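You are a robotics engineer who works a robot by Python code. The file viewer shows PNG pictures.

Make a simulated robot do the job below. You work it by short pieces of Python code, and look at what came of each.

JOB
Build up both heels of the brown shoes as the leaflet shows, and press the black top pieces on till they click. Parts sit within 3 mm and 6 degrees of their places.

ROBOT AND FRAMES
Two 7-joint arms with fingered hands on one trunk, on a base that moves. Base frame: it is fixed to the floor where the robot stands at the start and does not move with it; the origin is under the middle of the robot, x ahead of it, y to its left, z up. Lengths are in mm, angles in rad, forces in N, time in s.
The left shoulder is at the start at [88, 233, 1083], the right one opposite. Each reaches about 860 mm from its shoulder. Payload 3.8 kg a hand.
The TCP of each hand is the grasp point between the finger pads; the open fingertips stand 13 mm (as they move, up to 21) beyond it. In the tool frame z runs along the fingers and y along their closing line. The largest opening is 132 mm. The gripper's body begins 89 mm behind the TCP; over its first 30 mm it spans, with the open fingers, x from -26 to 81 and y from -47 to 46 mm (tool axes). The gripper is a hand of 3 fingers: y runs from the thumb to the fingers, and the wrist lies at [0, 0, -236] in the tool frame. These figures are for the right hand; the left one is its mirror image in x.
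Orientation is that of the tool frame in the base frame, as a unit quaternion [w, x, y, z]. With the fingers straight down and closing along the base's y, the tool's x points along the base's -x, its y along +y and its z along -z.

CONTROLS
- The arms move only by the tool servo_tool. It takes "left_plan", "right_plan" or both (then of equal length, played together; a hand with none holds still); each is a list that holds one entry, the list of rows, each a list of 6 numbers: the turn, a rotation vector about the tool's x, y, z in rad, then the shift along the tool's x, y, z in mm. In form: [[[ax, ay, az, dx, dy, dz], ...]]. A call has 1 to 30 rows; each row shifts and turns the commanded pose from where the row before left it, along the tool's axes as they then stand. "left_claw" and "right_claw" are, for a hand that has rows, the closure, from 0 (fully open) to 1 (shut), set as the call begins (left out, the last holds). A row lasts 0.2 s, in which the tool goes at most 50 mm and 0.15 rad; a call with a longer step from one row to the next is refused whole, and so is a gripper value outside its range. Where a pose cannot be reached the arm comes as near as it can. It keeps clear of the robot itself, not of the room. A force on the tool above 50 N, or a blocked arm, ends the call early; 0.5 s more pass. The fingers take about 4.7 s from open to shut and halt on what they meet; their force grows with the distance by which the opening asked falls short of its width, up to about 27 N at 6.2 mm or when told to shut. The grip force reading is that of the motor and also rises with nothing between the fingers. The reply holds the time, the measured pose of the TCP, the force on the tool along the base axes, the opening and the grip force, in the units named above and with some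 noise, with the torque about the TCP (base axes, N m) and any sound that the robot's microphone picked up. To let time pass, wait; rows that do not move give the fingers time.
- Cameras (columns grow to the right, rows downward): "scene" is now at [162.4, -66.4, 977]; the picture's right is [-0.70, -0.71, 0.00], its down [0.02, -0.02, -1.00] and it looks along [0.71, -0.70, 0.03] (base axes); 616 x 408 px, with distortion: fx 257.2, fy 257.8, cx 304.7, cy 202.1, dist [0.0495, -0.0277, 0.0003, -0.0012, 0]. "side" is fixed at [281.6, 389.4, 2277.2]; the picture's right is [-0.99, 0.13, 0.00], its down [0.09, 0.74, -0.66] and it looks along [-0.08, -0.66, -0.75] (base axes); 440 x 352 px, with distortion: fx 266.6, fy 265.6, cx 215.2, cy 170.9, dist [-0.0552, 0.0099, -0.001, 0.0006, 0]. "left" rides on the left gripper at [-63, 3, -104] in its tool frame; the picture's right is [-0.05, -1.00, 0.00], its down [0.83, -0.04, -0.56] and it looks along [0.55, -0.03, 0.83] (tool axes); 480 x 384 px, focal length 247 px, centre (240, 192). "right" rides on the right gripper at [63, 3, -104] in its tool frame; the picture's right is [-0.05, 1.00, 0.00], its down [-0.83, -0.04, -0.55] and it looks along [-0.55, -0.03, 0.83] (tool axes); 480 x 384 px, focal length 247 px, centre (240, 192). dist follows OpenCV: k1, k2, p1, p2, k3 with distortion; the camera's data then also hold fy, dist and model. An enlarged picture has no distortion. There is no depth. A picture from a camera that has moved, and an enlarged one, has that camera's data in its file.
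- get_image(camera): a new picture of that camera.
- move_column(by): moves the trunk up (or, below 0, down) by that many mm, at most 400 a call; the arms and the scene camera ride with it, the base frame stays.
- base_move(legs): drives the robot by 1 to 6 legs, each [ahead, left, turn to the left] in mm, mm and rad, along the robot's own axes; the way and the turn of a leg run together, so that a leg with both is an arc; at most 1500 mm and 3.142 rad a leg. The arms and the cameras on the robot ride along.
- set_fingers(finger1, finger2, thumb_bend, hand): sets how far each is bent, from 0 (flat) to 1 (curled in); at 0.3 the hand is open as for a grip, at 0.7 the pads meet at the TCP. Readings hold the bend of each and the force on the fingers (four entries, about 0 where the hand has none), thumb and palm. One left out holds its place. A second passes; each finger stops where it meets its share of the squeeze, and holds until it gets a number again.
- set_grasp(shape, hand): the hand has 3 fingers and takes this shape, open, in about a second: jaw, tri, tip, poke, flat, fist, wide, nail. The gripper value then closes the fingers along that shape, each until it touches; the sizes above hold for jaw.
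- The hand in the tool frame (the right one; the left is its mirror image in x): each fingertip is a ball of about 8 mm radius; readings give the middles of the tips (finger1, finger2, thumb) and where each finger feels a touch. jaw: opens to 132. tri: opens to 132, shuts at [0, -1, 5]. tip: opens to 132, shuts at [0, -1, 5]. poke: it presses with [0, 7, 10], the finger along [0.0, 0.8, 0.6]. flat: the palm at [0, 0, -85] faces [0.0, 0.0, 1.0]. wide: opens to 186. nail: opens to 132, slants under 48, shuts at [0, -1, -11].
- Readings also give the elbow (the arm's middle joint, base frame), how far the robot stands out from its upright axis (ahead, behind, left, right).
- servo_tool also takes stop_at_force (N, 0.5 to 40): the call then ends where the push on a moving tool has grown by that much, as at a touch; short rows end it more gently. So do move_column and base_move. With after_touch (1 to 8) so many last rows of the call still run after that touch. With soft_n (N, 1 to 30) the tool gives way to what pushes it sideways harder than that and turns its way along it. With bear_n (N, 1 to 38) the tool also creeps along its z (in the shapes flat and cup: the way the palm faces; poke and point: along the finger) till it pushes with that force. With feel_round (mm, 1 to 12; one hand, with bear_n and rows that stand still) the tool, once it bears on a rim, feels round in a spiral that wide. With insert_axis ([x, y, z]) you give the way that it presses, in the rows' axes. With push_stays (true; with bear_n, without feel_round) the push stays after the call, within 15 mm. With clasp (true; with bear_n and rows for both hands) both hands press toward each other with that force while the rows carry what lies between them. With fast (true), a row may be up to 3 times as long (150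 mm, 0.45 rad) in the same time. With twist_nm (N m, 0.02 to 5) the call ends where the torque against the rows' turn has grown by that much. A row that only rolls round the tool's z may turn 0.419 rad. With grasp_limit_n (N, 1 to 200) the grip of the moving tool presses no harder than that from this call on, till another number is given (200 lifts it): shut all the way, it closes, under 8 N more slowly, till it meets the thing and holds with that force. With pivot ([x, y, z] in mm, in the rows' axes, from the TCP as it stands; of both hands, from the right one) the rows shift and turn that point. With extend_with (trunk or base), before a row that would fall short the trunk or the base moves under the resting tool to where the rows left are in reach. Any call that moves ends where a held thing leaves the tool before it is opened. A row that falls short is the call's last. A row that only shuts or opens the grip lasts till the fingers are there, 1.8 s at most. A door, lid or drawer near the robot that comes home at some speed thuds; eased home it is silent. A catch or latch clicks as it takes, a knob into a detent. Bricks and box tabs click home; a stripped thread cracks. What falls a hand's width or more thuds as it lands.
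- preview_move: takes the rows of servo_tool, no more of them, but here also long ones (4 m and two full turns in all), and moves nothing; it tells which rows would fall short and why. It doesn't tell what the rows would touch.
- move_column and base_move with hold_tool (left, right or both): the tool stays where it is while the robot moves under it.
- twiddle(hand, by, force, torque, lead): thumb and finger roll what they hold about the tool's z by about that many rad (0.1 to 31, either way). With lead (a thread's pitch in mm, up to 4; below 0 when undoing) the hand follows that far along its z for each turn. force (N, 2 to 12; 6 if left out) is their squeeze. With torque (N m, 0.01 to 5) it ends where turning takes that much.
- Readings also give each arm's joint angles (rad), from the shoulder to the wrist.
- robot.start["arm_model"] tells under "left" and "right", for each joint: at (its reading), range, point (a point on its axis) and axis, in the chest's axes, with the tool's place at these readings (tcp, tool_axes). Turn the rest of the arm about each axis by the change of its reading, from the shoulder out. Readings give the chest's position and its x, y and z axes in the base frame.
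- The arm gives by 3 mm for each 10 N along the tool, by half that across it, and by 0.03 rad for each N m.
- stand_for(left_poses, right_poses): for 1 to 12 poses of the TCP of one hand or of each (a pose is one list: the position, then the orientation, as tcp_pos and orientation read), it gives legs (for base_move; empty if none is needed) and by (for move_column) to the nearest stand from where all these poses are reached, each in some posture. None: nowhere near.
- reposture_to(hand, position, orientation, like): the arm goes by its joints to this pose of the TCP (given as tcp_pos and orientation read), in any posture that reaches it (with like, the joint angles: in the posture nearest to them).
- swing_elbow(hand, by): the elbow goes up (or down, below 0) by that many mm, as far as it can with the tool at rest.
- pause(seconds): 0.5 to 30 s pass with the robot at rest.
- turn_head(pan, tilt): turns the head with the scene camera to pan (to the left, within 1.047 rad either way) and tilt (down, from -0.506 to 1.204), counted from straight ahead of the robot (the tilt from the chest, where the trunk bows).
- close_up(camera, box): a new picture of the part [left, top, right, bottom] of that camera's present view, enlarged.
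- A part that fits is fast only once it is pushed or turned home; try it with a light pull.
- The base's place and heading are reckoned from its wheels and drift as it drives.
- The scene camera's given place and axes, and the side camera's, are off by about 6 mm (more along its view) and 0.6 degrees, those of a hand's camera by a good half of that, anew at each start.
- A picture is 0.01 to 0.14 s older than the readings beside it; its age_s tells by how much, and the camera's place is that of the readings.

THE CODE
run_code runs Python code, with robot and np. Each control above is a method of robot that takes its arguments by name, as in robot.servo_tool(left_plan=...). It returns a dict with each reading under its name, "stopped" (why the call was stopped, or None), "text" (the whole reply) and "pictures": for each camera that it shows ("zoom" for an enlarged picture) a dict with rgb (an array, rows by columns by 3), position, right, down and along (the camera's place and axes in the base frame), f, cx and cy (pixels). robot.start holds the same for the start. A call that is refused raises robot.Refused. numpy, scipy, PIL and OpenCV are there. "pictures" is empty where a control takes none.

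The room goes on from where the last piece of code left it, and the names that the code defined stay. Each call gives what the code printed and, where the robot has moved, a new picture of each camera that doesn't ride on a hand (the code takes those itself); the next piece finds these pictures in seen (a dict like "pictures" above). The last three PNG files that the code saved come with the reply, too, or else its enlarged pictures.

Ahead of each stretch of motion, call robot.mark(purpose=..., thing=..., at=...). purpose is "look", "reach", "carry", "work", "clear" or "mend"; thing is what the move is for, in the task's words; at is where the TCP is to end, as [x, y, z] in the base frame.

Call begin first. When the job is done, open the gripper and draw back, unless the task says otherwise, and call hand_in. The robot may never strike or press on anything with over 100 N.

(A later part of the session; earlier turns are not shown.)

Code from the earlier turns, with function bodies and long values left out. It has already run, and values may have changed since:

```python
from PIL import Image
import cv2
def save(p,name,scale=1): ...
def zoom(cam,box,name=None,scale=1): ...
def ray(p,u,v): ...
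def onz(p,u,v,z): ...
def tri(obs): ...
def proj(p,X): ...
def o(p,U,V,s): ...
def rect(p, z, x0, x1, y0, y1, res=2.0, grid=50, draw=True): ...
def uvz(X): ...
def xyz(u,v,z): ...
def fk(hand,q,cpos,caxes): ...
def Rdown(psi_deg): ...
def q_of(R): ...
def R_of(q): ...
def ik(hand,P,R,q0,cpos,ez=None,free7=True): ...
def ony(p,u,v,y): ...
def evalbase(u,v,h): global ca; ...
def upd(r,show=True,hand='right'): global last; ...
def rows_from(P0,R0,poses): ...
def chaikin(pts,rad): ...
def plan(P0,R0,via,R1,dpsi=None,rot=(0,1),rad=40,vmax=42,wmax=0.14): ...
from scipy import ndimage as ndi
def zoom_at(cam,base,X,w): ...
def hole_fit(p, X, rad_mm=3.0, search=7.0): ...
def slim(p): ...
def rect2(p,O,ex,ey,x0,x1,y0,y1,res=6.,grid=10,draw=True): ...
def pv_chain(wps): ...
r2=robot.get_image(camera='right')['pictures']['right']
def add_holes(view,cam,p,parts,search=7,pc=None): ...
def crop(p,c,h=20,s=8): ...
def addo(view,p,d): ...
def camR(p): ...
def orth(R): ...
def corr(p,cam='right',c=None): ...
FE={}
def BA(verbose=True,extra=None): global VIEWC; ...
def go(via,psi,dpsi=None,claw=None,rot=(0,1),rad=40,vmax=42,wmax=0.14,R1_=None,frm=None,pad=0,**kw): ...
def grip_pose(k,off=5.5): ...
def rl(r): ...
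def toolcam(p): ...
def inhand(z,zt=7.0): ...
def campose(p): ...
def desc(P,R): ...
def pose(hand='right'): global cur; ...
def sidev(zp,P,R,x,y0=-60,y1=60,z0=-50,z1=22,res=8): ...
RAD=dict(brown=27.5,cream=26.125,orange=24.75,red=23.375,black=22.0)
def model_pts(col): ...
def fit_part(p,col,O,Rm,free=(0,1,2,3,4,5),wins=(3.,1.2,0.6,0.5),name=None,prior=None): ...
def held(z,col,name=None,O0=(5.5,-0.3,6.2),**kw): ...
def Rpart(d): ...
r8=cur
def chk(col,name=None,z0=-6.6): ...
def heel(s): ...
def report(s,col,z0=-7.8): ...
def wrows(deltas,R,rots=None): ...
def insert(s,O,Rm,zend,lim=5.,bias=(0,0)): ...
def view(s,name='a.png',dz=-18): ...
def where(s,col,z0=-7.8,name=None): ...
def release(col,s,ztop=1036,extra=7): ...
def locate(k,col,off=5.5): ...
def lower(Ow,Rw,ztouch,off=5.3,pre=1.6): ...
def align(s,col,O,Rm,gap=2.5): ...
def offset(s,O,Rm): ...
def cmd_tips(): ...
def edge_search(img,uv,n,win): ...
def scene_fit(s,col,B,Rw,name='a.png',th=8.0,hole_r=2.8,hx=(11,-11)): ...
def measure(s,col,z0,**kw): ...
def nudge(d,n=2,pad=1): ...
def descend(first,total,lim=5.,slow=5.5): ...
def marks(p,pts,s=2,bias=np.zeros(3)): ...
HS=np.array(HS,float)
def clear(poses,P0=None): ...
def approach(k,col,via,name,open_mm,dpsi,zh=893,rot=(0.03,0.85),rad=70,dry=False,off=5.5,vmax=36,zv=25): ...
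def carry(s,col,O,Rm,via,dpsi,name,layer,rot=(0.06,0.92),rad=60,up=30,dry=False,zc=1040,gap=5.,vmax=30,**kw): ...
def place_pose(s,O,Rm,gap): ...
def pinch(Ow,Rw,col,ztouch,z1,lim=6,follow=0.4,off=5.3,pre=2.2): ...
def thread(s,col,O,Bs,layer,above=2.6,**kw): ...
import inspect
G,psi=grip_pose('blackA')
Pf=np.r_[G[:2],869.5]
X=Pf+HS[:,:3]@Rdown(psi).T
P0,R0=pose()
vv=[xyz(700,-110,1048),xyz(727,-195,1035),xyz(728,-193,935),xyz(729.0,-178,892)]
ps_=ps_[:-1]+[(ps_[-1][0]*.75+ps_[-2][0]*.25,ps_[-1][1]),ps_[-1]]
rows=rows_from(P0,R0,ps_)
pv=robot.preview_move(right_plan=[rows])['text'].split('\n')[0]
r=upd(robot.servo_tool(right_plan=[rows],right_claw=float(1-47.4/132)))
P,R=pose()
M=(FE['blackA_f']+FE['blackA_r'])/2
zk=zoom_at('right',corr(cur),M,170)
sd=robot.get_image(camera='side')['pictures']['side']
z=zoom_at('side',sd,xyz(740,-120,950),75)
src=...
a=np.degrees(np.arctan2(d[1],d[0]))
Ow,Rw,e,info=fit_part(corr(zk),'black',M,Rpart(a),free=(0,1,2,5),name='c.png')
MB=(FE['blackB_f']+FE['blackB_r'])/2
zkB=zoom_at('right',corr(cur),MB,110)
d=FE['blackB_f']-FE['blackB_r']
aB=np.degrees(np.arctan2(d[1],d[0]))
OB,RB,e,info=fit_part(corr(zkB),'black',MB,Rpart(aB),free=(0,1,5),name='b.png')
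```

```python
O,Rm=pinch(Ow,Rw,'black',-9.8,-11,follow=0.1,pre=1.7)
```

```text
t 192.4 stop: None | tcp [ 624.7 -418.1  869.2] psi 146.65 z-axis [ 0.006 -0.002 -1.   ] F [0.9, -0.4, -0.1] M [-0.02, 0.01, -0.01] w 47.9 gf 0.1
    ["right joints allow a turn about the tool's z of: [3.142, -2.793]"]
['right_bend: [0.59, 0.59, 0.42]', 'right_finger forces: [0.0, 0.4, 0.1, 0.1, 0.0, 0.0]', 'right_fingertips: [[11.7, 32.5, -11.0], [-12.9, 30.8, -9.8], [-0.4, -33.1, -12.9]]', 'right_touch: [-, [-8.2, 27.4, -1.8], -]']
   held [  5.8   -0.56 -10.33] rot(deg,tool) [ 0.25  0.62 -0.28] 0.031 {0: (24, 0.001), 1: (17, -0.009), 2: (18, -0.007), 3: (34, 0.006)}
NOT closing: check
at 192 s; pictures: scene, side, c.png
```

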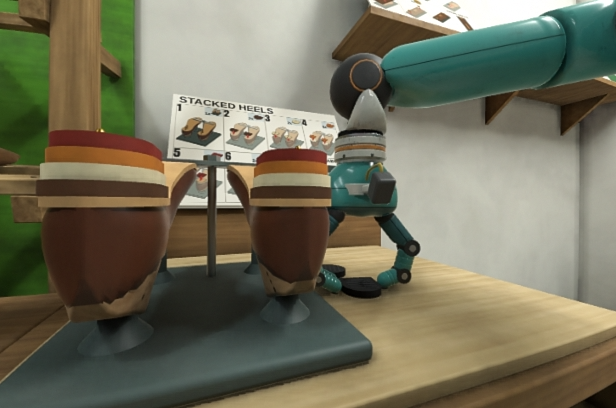

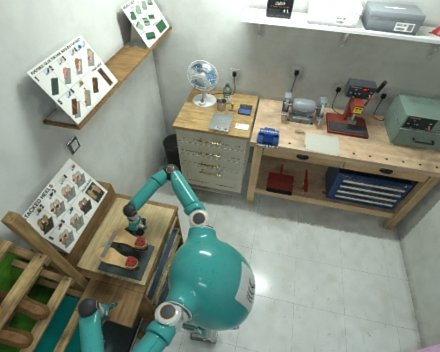

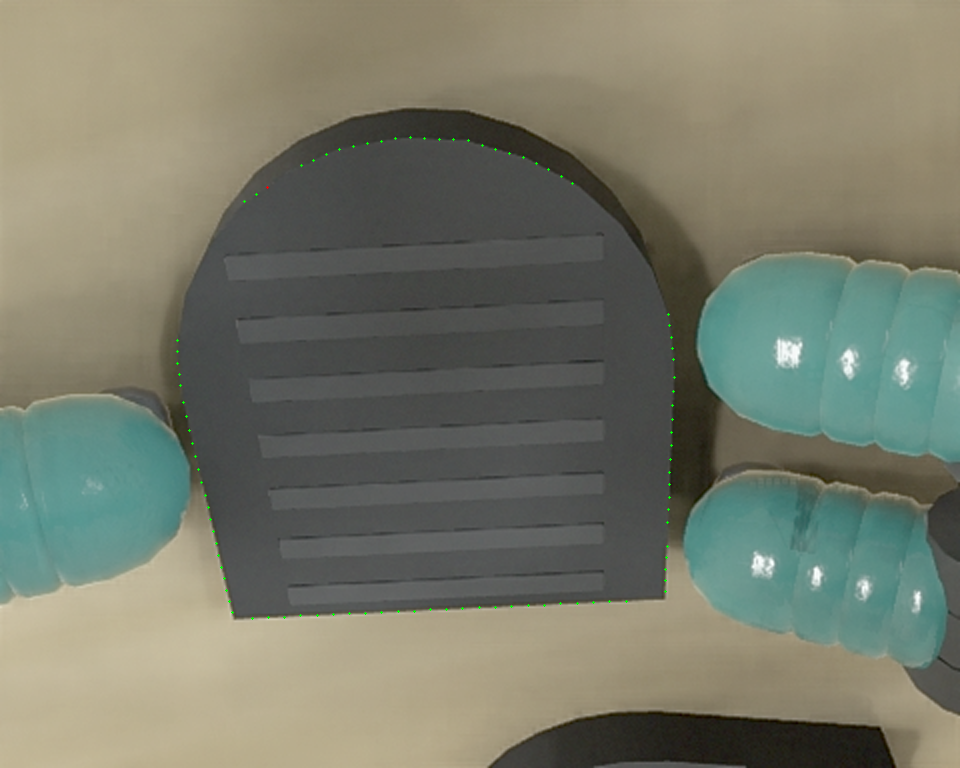

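```python
r=upd(robot.servo_tool(right_plan=[[[0,0,0,0,0,1.0],[0,0,0,0,0,0.1]]+[[0.]*6]*2],right_claw=1.0,grasp_limit_n=6)); rl(r)
O,Rm=chk('black','c.png',z0=-11)
args=('L','black',O,Rm,[xyz(727,-192,935),xyz(722,-192,1040),xyz(690,-90,1050)],12,'first black top piece',4); kw=dict(zc=1044,up=14,rot=(0.4,0.9),vmax=30,rad=50)
ps_=carry(*args,dry=True,**kw)
for i,(p,R) in enumerate(ps_): print(uvz(p).round(1),clear([(p,R)])['shoes'][:4])
```

```text
t 193.4 stop: None | tcp [ 624.6 -417.1  870.1] psi 146.65 z-axis [ 0.006 -0.002 -1.   ] F [-0.1, 0.7, 1.6] M [0.03, -0.03, -0.02] w 40.2 gf 5.9
    ["right joints allow a turn about the tool's z of: [3.142, -2.793]"]
['right_bend: [0.62, 0.62, 0.45]', 'right_finger forces: [2.5, 3.3, 0.0, 0.1, 4.6, 0.0]', 'right_fingertips: [[12.1, 28.5, -10.9], [-11.5, 27.9, -10.9], [0.3, -29.5, -12.8]]', 'right_touch: [[12.3, 21.5, -9.0], [-11.1, 22.7, -8.3], [-0.2, -21.1, -10.6]]']
   held [  5.85  -0.16 -10.94] rot(deg,tool) [0.31 0.67 0.  ] 0.026 {0: (24, 0.004), 1: (6, 0.009), 2: (8, -0.003), 3: (29, -0.002)}
cmd-meas [ 0.98  0.03 -0.61]
18 clearance {'shoes': (-2.1, 'row', 0, [12.0, 61.0, -52.0], [732.0, -174.0, 886.0]), 'leaflet': (206.4, 'row', 1, [-12.0, 61.0, -52.0], [729.0, -184.0, 914.0])}
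every row is in reach
[ 732.2 -171.8  871.2] (-4.6, 'row', 0, [12.0, 61.0, -52.0])
[ 731.5 -174.3  885.8] (-2.1, 'row', 0, [12.0, 61.0, -52.0])
[ 729.1 -183.8  914. ] (7.7, 'row', 0, [12.0, 61.0, -52.0])
[ 726.9 -189.7  943.1] (14.0, 'row', 0, [12.0, 61.0, -52.0])
[ 725.2 -191.8  972.8] (21.2, 'row', 0, [-12.0, 61.0, -52.0])
[ 723.5 -191.1 1002.5] (29.8, 'row', 0, [-12.0, 52.0, -18.0])
[ 718.7 -179.7 1029.1] (36.5, 'row', 0, [-12.0, 52.0, -18.0])
[ 710.5 -155.1 1042.9] (39.3, 'row', 0, [-12.0, 35.0, -6.0])
[ 701.6 -126.8 1046.3] (42.5, 'row', 0, [-12.0, 35.0, -6.0])
[ 693.1  -98.3 1048. ] (39.1, 'row', 0, [12.0, 35.0, -6.0])
[ 685.1  -69.6 1048.5] (44.3, 'row', 0, [12.0, 35.0, -6.0])
[ 677.6  -40.7 1047.9] (35.1, 'row', 0, [0.0, -36.0, -7.0])
[ 670.3  -11.8 1046.6] (33.2, 'row', 0, [0.0, -36.0, -7.0])
[ 663.1   17.  1044.4] (27.4, 'row', 0, [12.0, 35.0, -6.0])
[ 656.5   43.1 1032.9] (29.9, 'row', 0, [12.0, 35.0, -6.0])
[ 655.2   48.2 1019.3] (26.9, 'row', 0, [0.0, -36.0, -7.0])
[ 655.2   48.2 1017. ] (26.2, 'row', 0, [0.0, -36.0, -7.0])
[ 655.2   48.2 1016.3] (26.1, 'row', 0, [0.0, -36.0, -7.0])
at 193 s; pictures: scene, side, c.png
```

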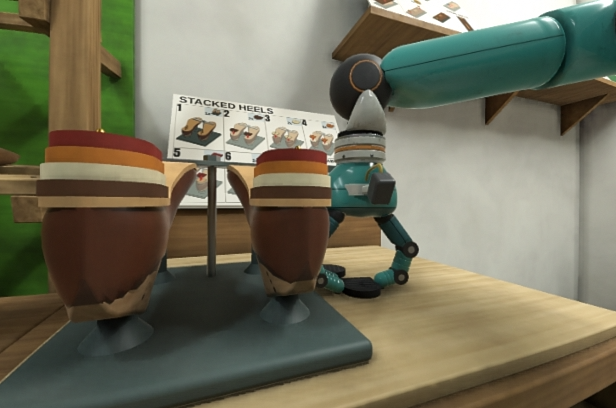

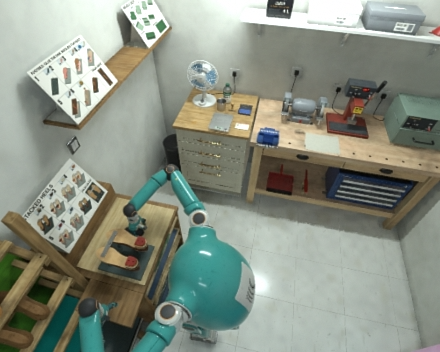

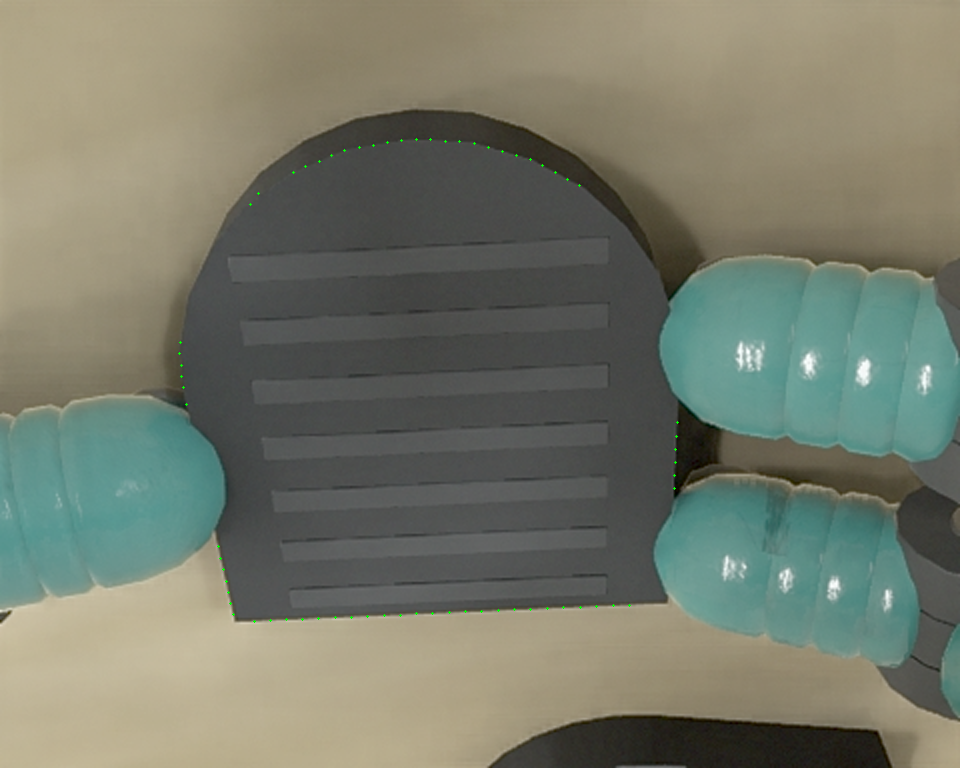

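```python
src=inspect.getsource(scene_fit)
src=src.replace("    PE=E[ok];","    if col=='black': sh=np.array(SH0[s]); E=proj(c,X)+sh; ok=np.ones(len(E),bool)\n    PE=E[ok];").replace("(zz['rgb']/255.)**0.6","(zz['rgb']/255.)**(0.45 if col=='black' else 0.6)")
SH0={'L':[-2.0,0.6],'R':[-1.2,1.0]}; scene_src=src; exec(src)
kw['gap']=6.
O,Rm,Bs,Ba=carry(*args,**kw)
```

```text
cmd-meas [ 0.98  0.03 -0.61]
18 clearance {'shoes': (-2.1, 'row', 0, [12.0, 61.0, -52.0], [732.0, -174.0, 886.0]), 'leaflet': (206.4, 'row', 1, [-12.0, 61.0, -52.0], [729.0, -184.0, 914.0])}
every row is in reach
t 197.4 stop: None | tcp [ 631.  -182.1 1016.2] psi 158.68 z-axis [-0.002 -0.002 -1.   ] F [0.8, -0.3, -0.5] M [-0.01, 0.02, -0.03] w 40.3 gf 5.7
    ["right joints allow a turn about the tool's z of: [3.142, -3.142]"]
['right_bend: [0.62, 0.62, 0.45]', 'right_finger forces: [2.0, 2.7, 0.0, 0.1, 4.6, 0.1]', 'right_fingertips: [[12.1, 28.5, -10.9], [-11.5, 27.9, -10.9], [0.3, -29.5, -12.8]]', 'right_touch: [[10.6, 22.1, -10.2], [-12.0, 21.4, -10.2], [0.4, -22.6, -10.3]]']
   held [  5.82  -0.25 -10.62] rot(deg,tool) [-0.03  0.45  0.26] 0.028 {0: (23, 0.004), 1: (8, -0.015), 2: (8, -0.002), 3: (30, 0.004)}
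   arm: underside-peg tops [1.02 1.51 5.87] yaw err -0.37 | [ 630.6  -182.75 1017.21] psi 158.83 z [-1.4 -3.3] age 0.038
   scene: underside-peg tops [0.19 1.66 5.18] vs arm [-0.82  0.15 -0.69] drot [ 0.2  -0.53  0.23] shift [-2.   0.6] inl 205 / 260
at 197 s; pictures: scene, side, c.png, a.png
```

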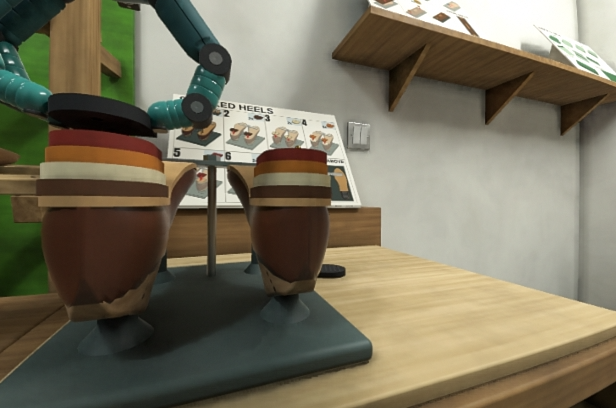

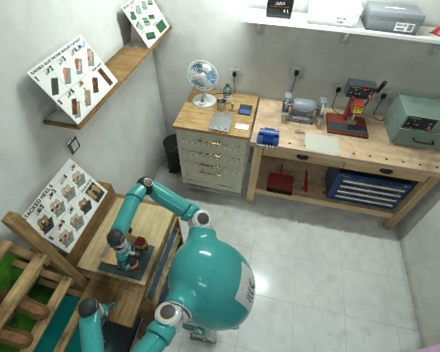

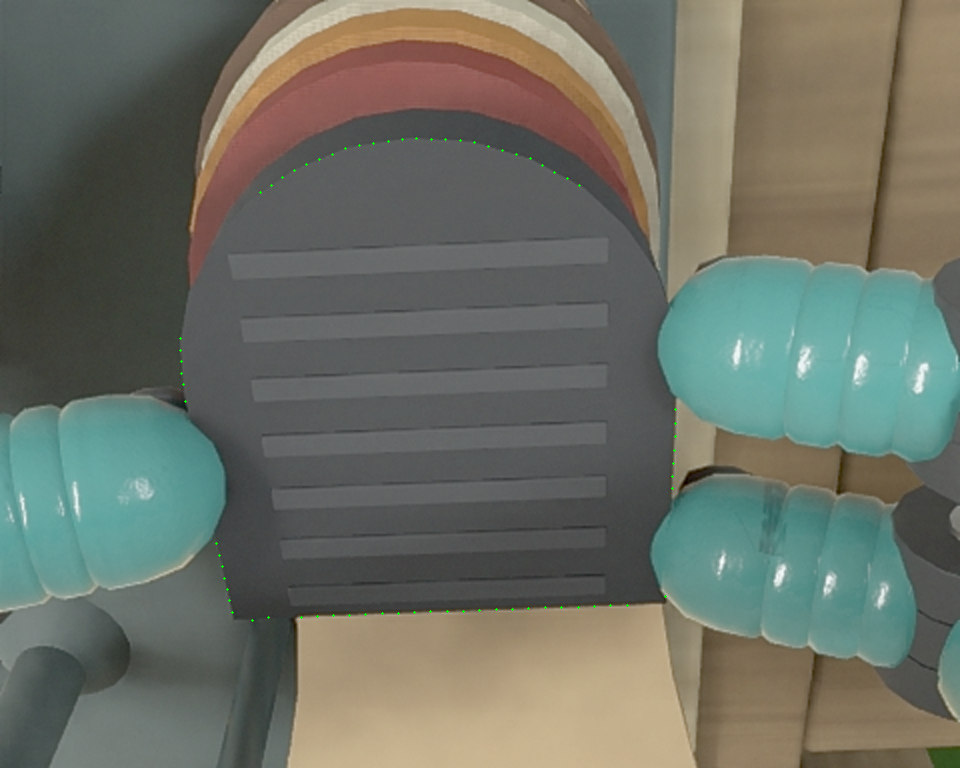

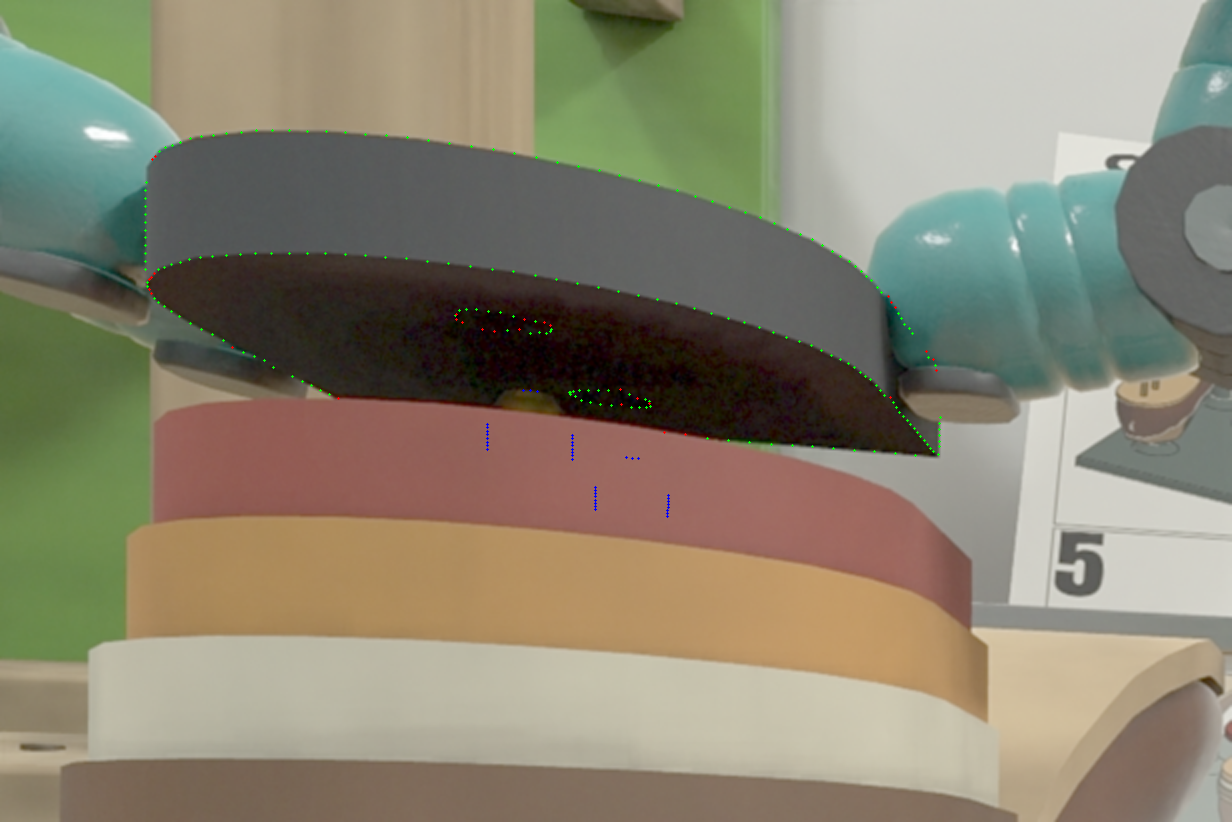

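```python
H,a=heel('L'); sc=robot.get_image(camera='scene')['pictures']['scene']
acc=[zoom_at('scene',corr(sc,'scene'),H+[0,0,4],103) for i in range(14)]
A=np.mean([q['rgb'].astype(float) for q in acc],0); A=ndi.gaussian_filter(A,(1,1,0)); print(A[180:220,280:330].mean((0,1)))
im=cv2.resize(np.clip(255*(A/25.)**0.6,0,255).astype(np.uint8),None,fx=2,fy=2,interpolation=cv2.INTER_CUBIC)
c=corr(acc[0],'scene'); P,R=pose(); Rw=R@Rm
for x in (11,-11):
    q=(proj(c,Bs+x*Rw[:,0])+np.array(SH0['L'])*168/103)*2; cv2.circle(im,(int(q[0]),int(q[1])),2,(0,255,0),-1)
Image.fromarray(im).save('a.png')
```

```text
[2.155 0.998 0.389]
at 197 s; pictures: a.png
```

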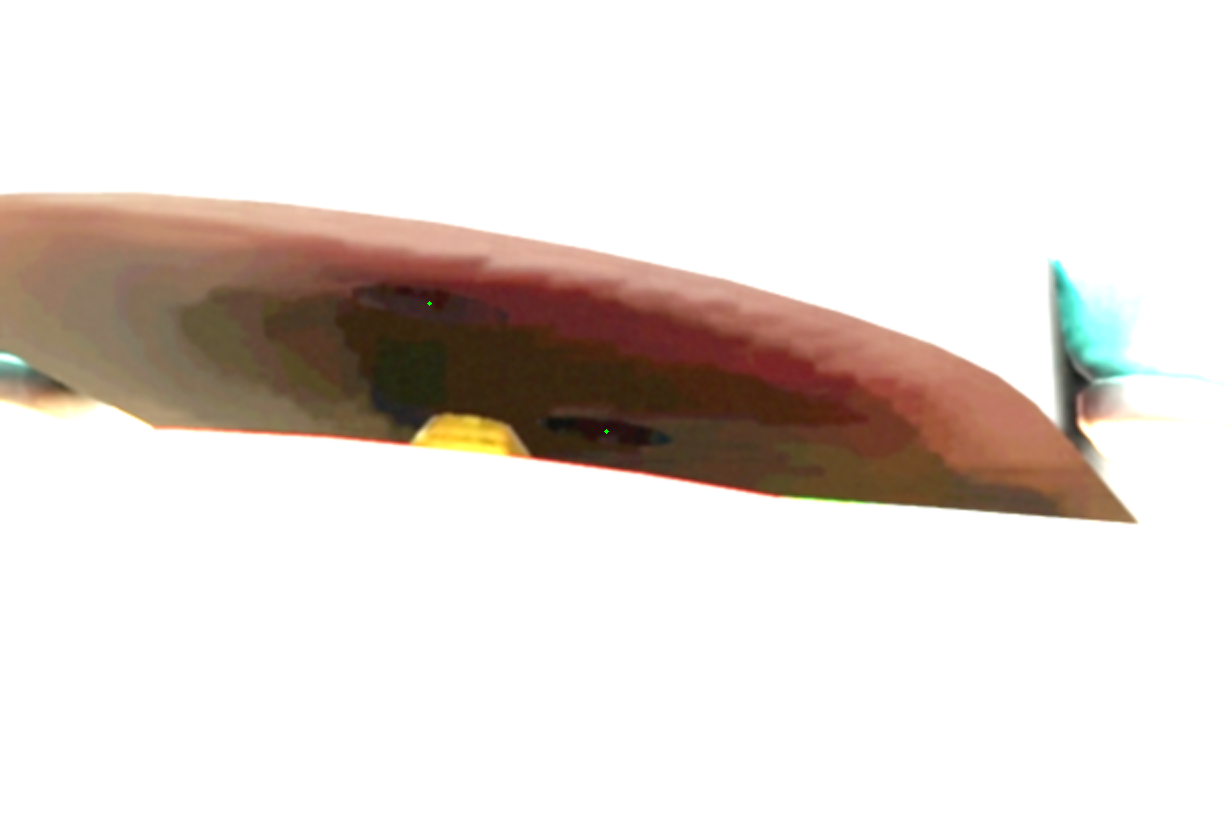

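```python
r=thread('L','black',O,Bs,4,above=1.0)
```

```text
t 198.2 stop: None | tcp [ 630.  -184.2 1012.9] psi 158.68 z-axis [ 0.  0. -1.] F [0.0, 0.8, -0.7] M [0.0, -0.03, 0.05] w 40.3 gf 5.9
    ["right joints allow a turn about the tool's z of: [3.142, -3.142]"]
   held [  5.82  -0.25 -10.61] rot(deg,tool) [0.   0.41 0.23] 0.029 {0: (24, 0.002), 1: (8, -0.012), 2: (8, -0.003), 3: (30, 0.004)}
   arm: underside-peg tops [-1.18  0.9   0.94] yaw err -0.37 | [ 628.31 -182.55 1012.28] psi 158.79 z [-2.  -0.1] age 0.021
   scene: underside-peg tops [ 0.16 -0.16  2.29] vs arm [ 1.35 -1.05  1.34] drot [-0.18 -1.01  4.26] shift [-2.   0.6] inl 145 / 260
t 199.5 stop: None | tcp [ 630.  -184.3 1006.9] psi 158.68 z-axis [ 0.  0. -1.] F [-0.3, 0.4, 1.2] M [-0.01, -0.02, 0.02] w 40.4 gf 5.8
    ["right joints allow a turn about the tool's z of: [3.142, -3.142]"]
['right_bend: [0.62, 0.62, 0.45]', 'right_finger forces: [2.3, 3.1, 0.0, 0.1, 5.1, 0.0]', 'right_fingertips: [[12.1, 28.5, -10.9], [-11.5, 27.9, -10.9], [0.3, -29.5, -12.8]]', 'right_touch: [[11.2, 21.7, -11.1], [-11.6, 22.0, -11.3], [-0.3, -22.0, -11.3]]']
   held [  5.8   -0.16 -11.38] rot(deg,tool) [0.15 0.51 0.19] 0.03 {0: (24, 0.005), 1: (7, 0.061), 2: (8, -0.002), 3: (31, -0.009)}
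   underside: off (u,v) [ 0.26 -0.85] over seat 32.64 | tool [ 629.03 -184.73 1006.52] psi 158.85 z [-1.2  0.4]
at 200 s; pictures: scene, side, c.png, a.png, b.png
```

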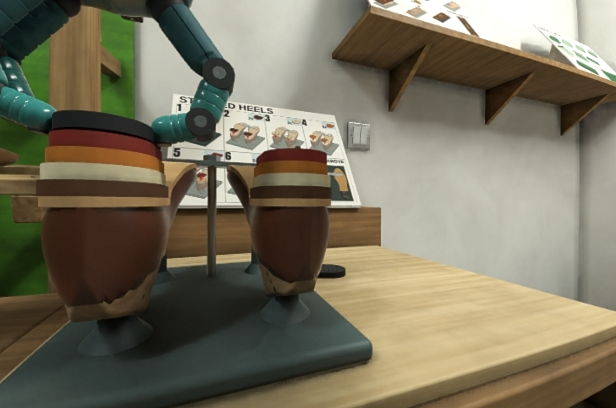

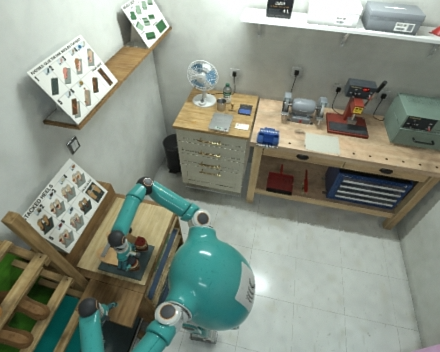

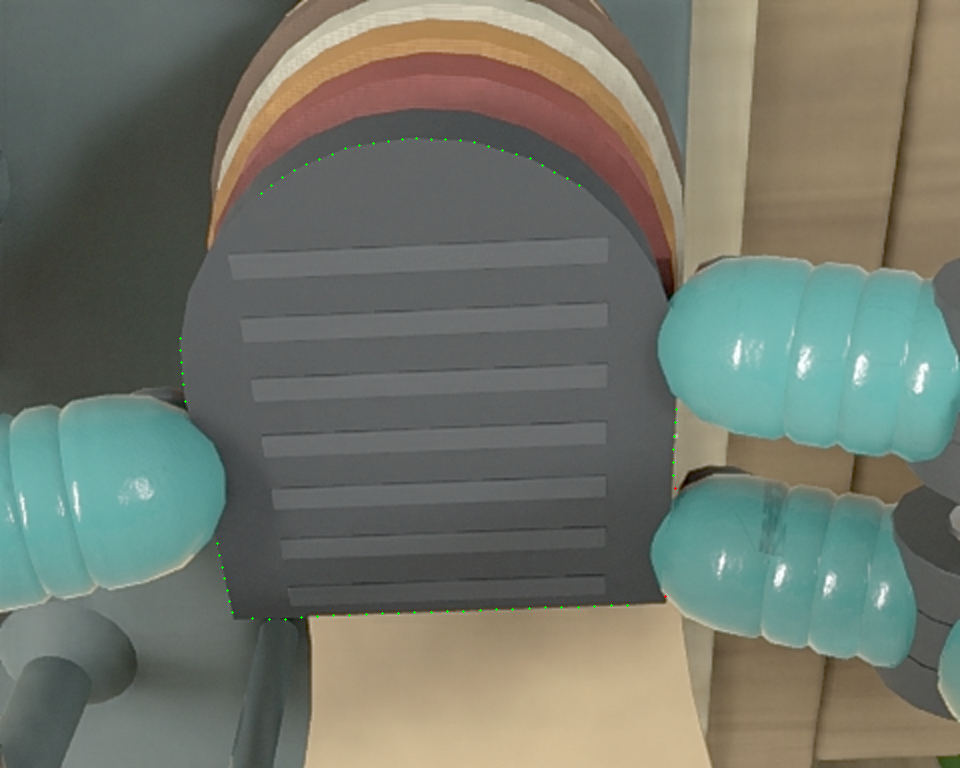

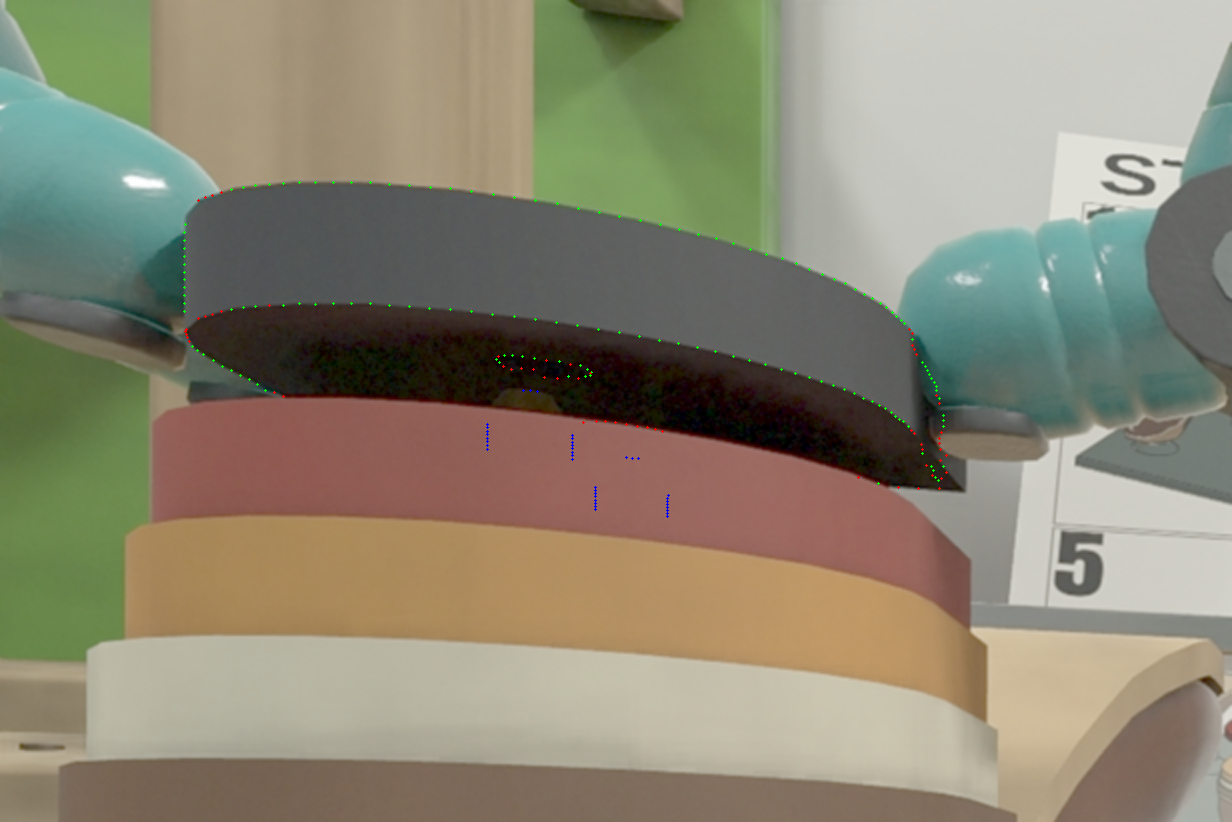

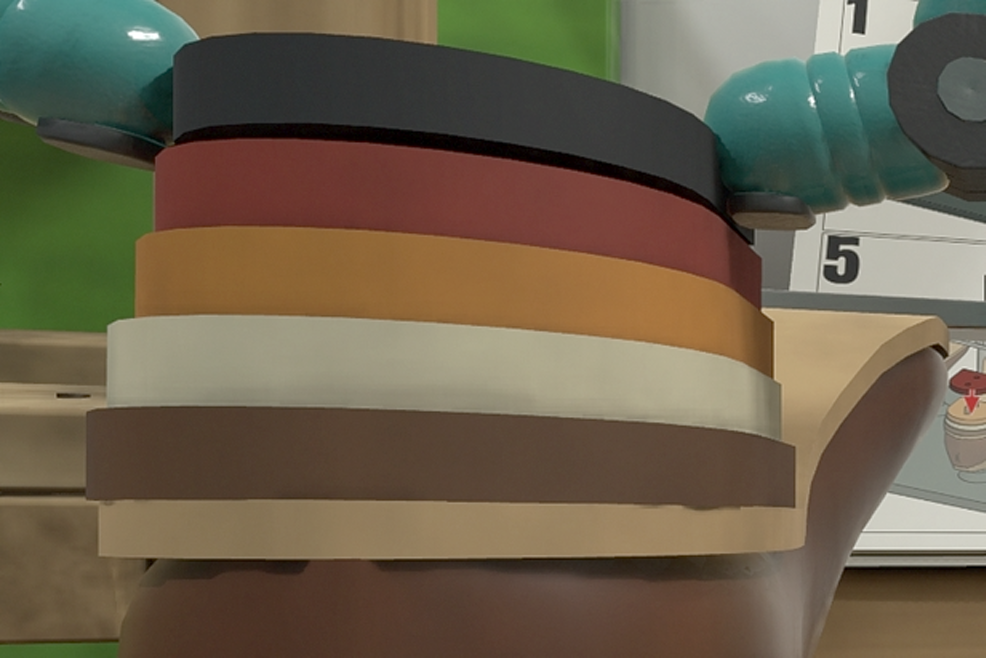

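```python
release('black','L',ztop=1038,extra=4); view('L','a.png'); pose(); save(cur,'b.png',2)
FE['blackB_f']=OB+11*RB[:,0]; FE['blackB_r']=OB-11*RB[:,0]
G,psi=grip_pose('blackB'); print(uvz(G),psi)
P0,R0=pose(); vv=[xyz(735,-95,1054),xyz(793,-182,1040),xyz(796,-176,940),np.r_[G[:2],892]+xyz(0,-2,0)]
ps_=plan(P0,R0,vv,Rdown(psi),69,(0.08,0.7),50,30,0.14); ps_=ps_[:-1]+[(ps_[-1][0]*.75+ps_[-2][0]*.25,ps_[-1][1]),ps_[-1]]
rows=rows_from(P0,R0,ps_); print(clear([(P0,R0)]+ps_)); pv=robot.preview_move(right_plan=[rows])['text'].split('\n')[0]; print(pv)
for i,(p,R) in enumerate(ps_): print(uvz(p).round(1),clear([(p,R)])['shoes'][:4])
```

```text
t 201.6 stop: None | tcp [ 629.5 -183.9 1039.9] psi 158.68 z-axis [ 0.  0. -1.] F [-0.2, 0.8, -0.4] M [0.02, 0.01, 0.0] w 48.8 gf 0.0
    ["right joints allow a turn about the tool's z of: [3.142, -3.142]"]
['right_bend: [0.59, 0.59, 0.42]', 'right_finger forces: [0.0, 0.0, 0.1, 0.0, 0.0, 0.0]', 'right_fingertips: [[11.9, 31.8, -11.1], [-12.5, 32.1, -10.3], [1.1, -32.7, -11.7]]']
[ 799.527 -159.21   880.4  ] -132.0928553103473
{'shoes': (12.6, 'row', 16, [-12.0, 61.0, -52.0], [800.0, -161.0, 892.0]), 'leaflet': (115.1, 'row', 14, [0.0, -62.0, -52.0], [798.0, -167.0, 913.0])}
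every row is in reach
[ 659.9   34.2 1040. ] (29.9, 'row', 0, [12.0, 35.0, -6.0])
[ 674.4    9.3 1042.7] (25.0, 'row', 0, [12.0, 35.0, -6.0])
[ 688.7  -15.2 1045.4] (39.8, 'row', 0, [12.0, 35.0, -6.0])
[ 702.9  -39.7 1048. ] (45.9, 'row', 0, [0.0, -36.0, -7.0])
[ 717.2  -64.2 1050.4] (40.6, 'row', 0, [0.0, -36.0, -7.0])
[ 731.9  -88.5 1051.3] (36.4, 'row', 0, [0.0, -36.0, -7.0])
[ 747.  -112.6 1050.2] (40.6, 'row', 0, [-12.0, 35.0, -6.0])
[ 762.5 -136.2 1047.4] (33.6, 'row', 0, [-12.0, 35.0, -6.0])
[ 777.9 -158.9 1040.3] (30.8, 'row', 0, [-12.0, 35.0, -6.0])
[ 789.8 -175.1 1021. ] (34.9, 'row', 0, [-12.0, 35.0, -6.0])
[ 794.4 -179.1  992.9] (33.4, 'row', 0, [-12.0, 52.0, -18.0])
[ 795.4 -176.6  963.7] (28.8, 'row', 0, [-12.0, 61.0, -52.0])
[ 796.8 -172.   934.7] (23.4, 'row', 0, [-12.0, 61.0, -52.0])
[ 798.5 -165.3  906.1] (16.7, 'row', 0, [-12.0, 61.0, -52.0])
[ 799.3 -162.2  895.5] (13.6, 'row', 0, [-12.0, 61.0, -52.0])
[ 799.5 -161.2  892. ] (12.6, 'row', 0, [-12.0, 61.0, -52.0])
at 202 s; pictures: scene, side, a.png, b.png
```

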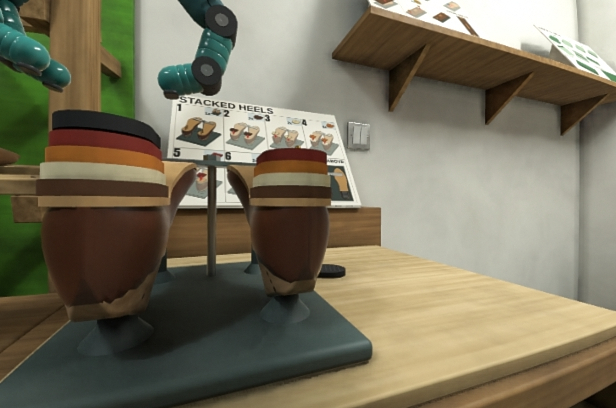

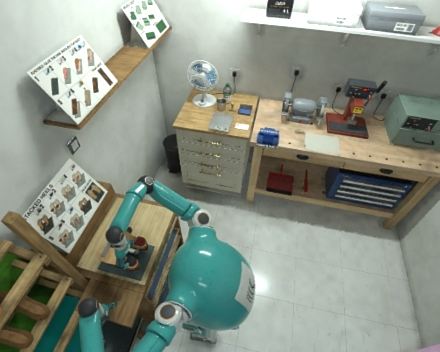

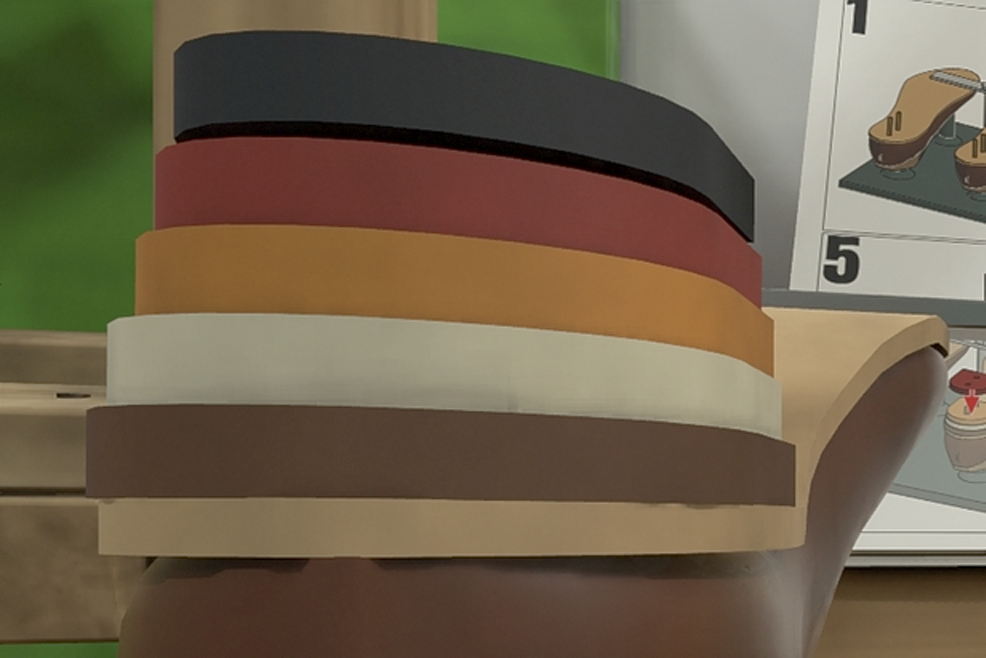

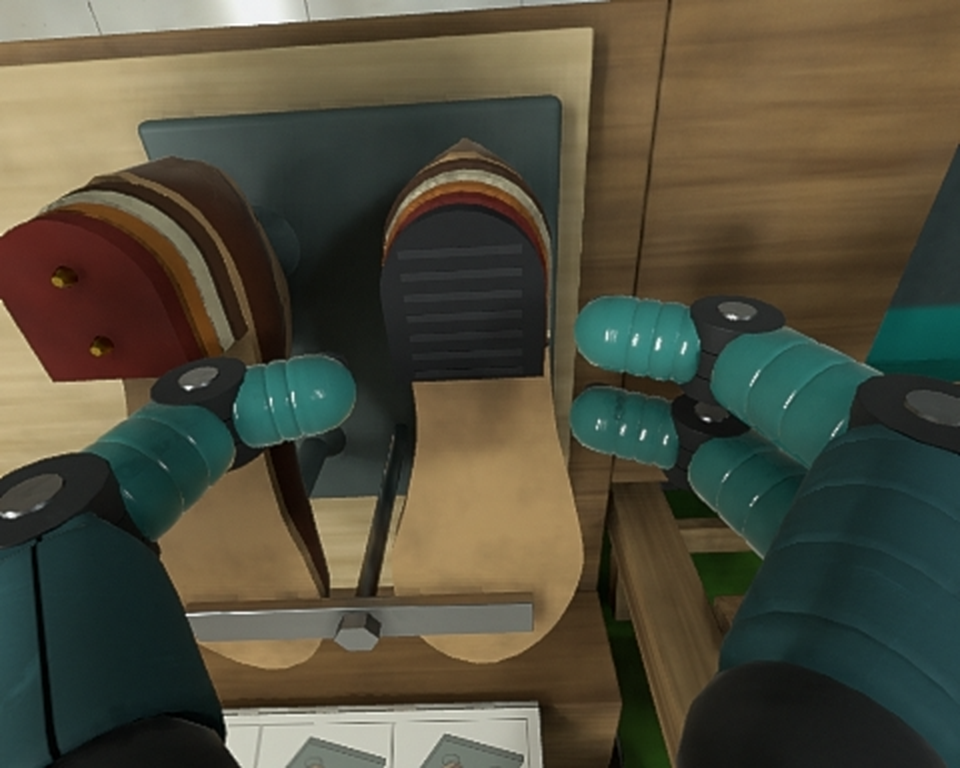

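```python
robot.mark(purpose='reach',thing='second black top piece',at=[float(G[0]),float(G[1]),870])
r=upd(robot.servo_tool(right_plan=[rows])); rl(r)
Ow,Rw=locate('blackB','black')
```

```text
t 205.2 stop: None | tcp [ 694.4 -432.5  891.5] psi -132.20 z-axis [-0.001  0.002 -1.   ] F [-0.9, 0.3, -0.1] M [0.02, 0.0, -0.02] w 48.8 gf 0.1
    ["right joints allow a turn about the tool's z of: [4.712, -1.222]"]
['right_bend: [0.59, 0.59, 0.42]', 'right_finger forces: [0.0, 0.0, 0.1, 0.0, 0.0, 0.1]', 'right_fingertips: [[11.9, 31.8, -11.1], [-12.5, 32.1, -10.3], [1.1, -32.7, -11.7]]']
   part moved [0.51 0.15 0.06] yaw 0.08 0.029 {0: (24, -0.012), 1: (18, 0.03), 2: (18, 0.02), 3: (19, -0.034)} | in tool [ 2.97  1.06 11.78]
at 205 s; pictures: scene, side, b.png, c.png
```

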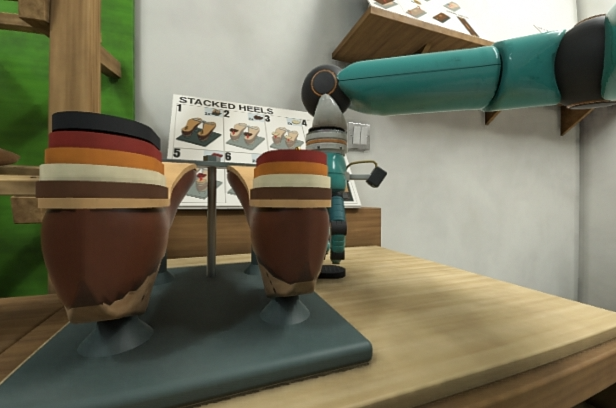

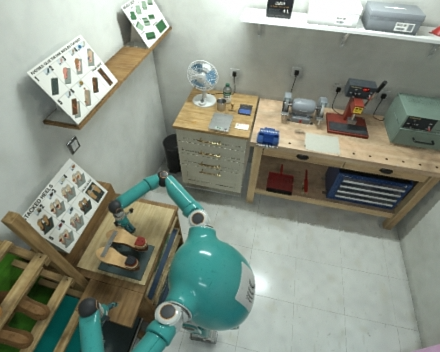

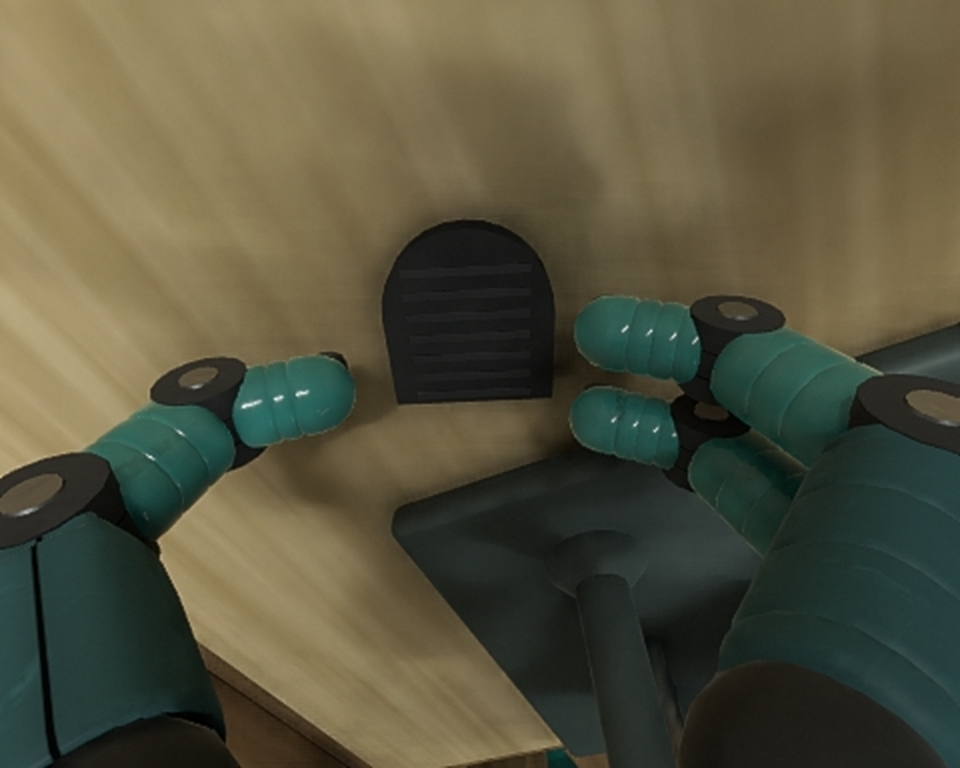

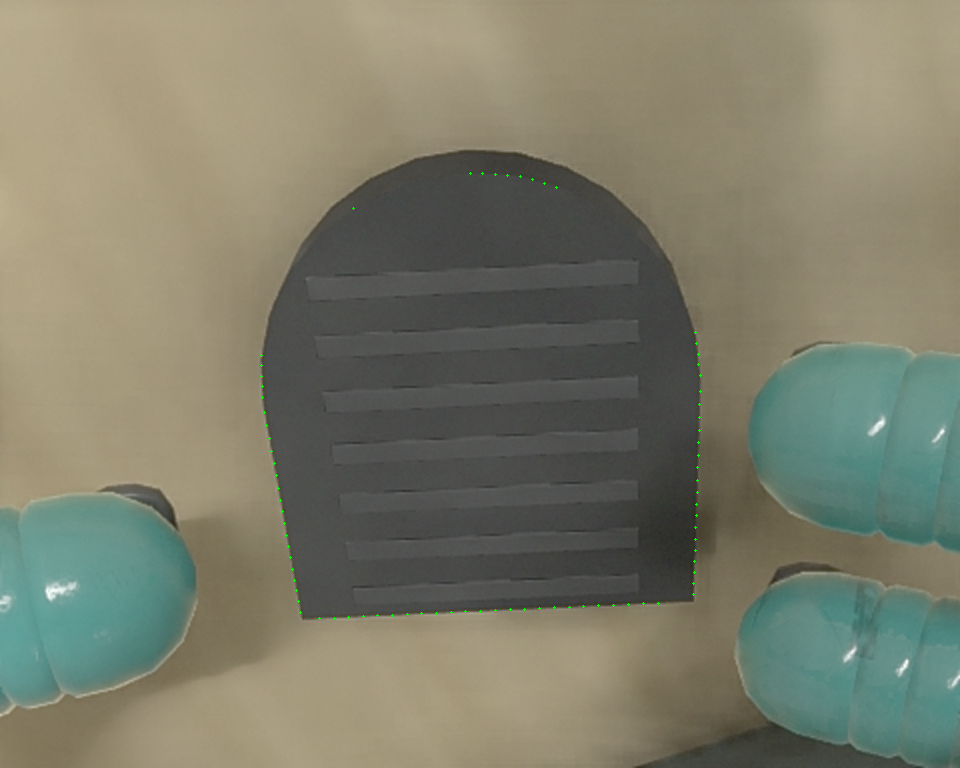

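```python
O,Rm=pinch(Ow,Rw,'black',-9.8,-11,follow=0.1,pre=2.1)
if O is not None:
    args=('R','black',O,Rm,[xyz(785,-176,950),xyz(745,-178,1048)],-69,'second black top piece',4); kw=dict(zc=1044,up=16,rot=(0.3,0.88),vmax=30,rad=50,gap=3.5)
    ps_=carry(*args,dry=True,**kw)
    for i,(p,R) in enumerate(ps_): print(uvz(p).round(1),clear([(p,R)])['shoes'][:4])
```

```text
t 207.0 stop: None | tcp [ 695.6 -428.   869.5] psi -132.20 z-axis [-0.001  0.002 -1.   ] F [-0.8, -0.5, 1.1] M [0.03, 0.03, 0.02] w 48.6 gf 0.0
    ["right joints allow a turn about the tool's z of: [4.712, -1.222]"]
['right_bend: [0.59, 0.59, 0.42]', 'right_finger forces: [0.0, 0.7, 0.0, 0.0, 0.1, 0.0]', 'right_fingertips: [[11.9, 31.8, -11.1], [-12.5, 32.1, -10.3], [1.1, -32.7, -11.7]]', 'right_touch: [-, [-10.4, 28.2, -1.2], -]']
   held [  6.08  -0.38 -10.38] rot(deg,tool) [ 0.17  0.32 -0.05] 0.03 {0: (24, -0.001), 1: (18, 0.012), 2: (18, 0.003), 3: (29, -0.014)}
t 207.9 stop: None | tcp [ 695.9 -429.4  869.5] psi -132.20 z-axis [ 0.     0.004 -1.   ] F [-1.1, 1.0, 3.5] M [0.07, 0.02, 0.02] w 41.8 gf 6.0
    ["right joints allow a turn about the tool's z of: [4.712, -1.222]"]
['right_bend: [0.61, 0.61, 0.46]', 'right_finger forces: [3.5, 3.3, 0.1, 0.1, 4.0, 0.1]', 'right_fingertips: [[11.9, 28.8, -11.0], [-12.5, 29.7, -11.0], [0.3, -28.7, -11.8]]', 'right_touch: [[11.2, 23.2, -6.6], [-11.9, 24.4, -7.0], [-0.5, -22.2, -10.9]]']
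   held [  6.27   0.54 -10.93] rot(deg,tool) [ 0.38  0.32 -0.22] 0.027 {0: (24, 0.003), 1: (7, -0.009), 2: (9, 0.005), 3: (24, 0.001)}
cmd-meas [ 1.35 -0.21 -2.25]
18 clearance {'shoes': (11.5, 'row', 0, [-12.0, 61.0, -52.0], [800.0, -160.0, 885.0]), 'leaflet': (123.3, 'row', 2, [0.0, -62.0, -52.0], [792.0, -168.0, 920.0])}
every row is in reach
[ 801.5 -158.7  870.7] (10.3, 'row', 0, [-12.0, 52.0, -18.0])
[ 800.1 -160.2  885.1] (11.5, 'row', 0, [-12.0, 61.0, -52.0])
[ 794.2 -166.3  912.9] (17.7, 'row', 0, [-12.0, 61.0, -52.0])
[ 786.6 -172.2  940.3] (23.5, 'row', 0, [-12.0, 61.0, -52.0])
[ 777.4 -175.5  967.1] (29.5, 'row', 0, [-12.0, 56.0, -35.0])
[ 770.  -176.6  986.7] (27.3, 'row', 0, [-12.0, 52.0, -18.0])
[ 762. -177. 1006.] (29.9, 'row', 0, [-12.0, 52.0, -18.0])
[ 752.2 -174.3 1024.2] (35.1, 'row', 0, [-12.0, 35.0, -6.0])
[ 739.3 -165.9 1038.2] (39.6, 'row', 0, [-12.0, 35.0, -6.0])
[ 725.3 -152.3 1045.4] (43.4, 'row', 0, [-12.0, 35.0, -6.0])
[ 711.9 -136.4 1046.5] (46.5, 'row', 0, [-12.0, 35.0, -6.0])
[ 698.8 -120.  1046. ] (40.0, 'row', 0, [12.0, 35.0, -6.0])
[ 685.8 -103.7 1045.4] (29.7, 'row', 0, [12.0, 35.0, -6.0])
[ 672.8  -87.4 1043.3] (27.4, 'row', 0, [12.0, 35.0, -6.0])
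[ 657.4  -68.  1031.3] (30.1, 'row', 0, [12.0, 35.0, -6.0])
[ 654.6  -64.5 1017.8] (26.7, 'row', 0, [12.0, 35.0, -6.0])
[ 654.6  -64.5 1015.5] (26.1, 'row', 0, [12.0, 35.0, -6.0])
[ 654.6  -64.5 1014.8] (26.0, 'row', 0, [12.0, 35.0, -6.0])
at 208 s; pictures: scene, side, c.png
```

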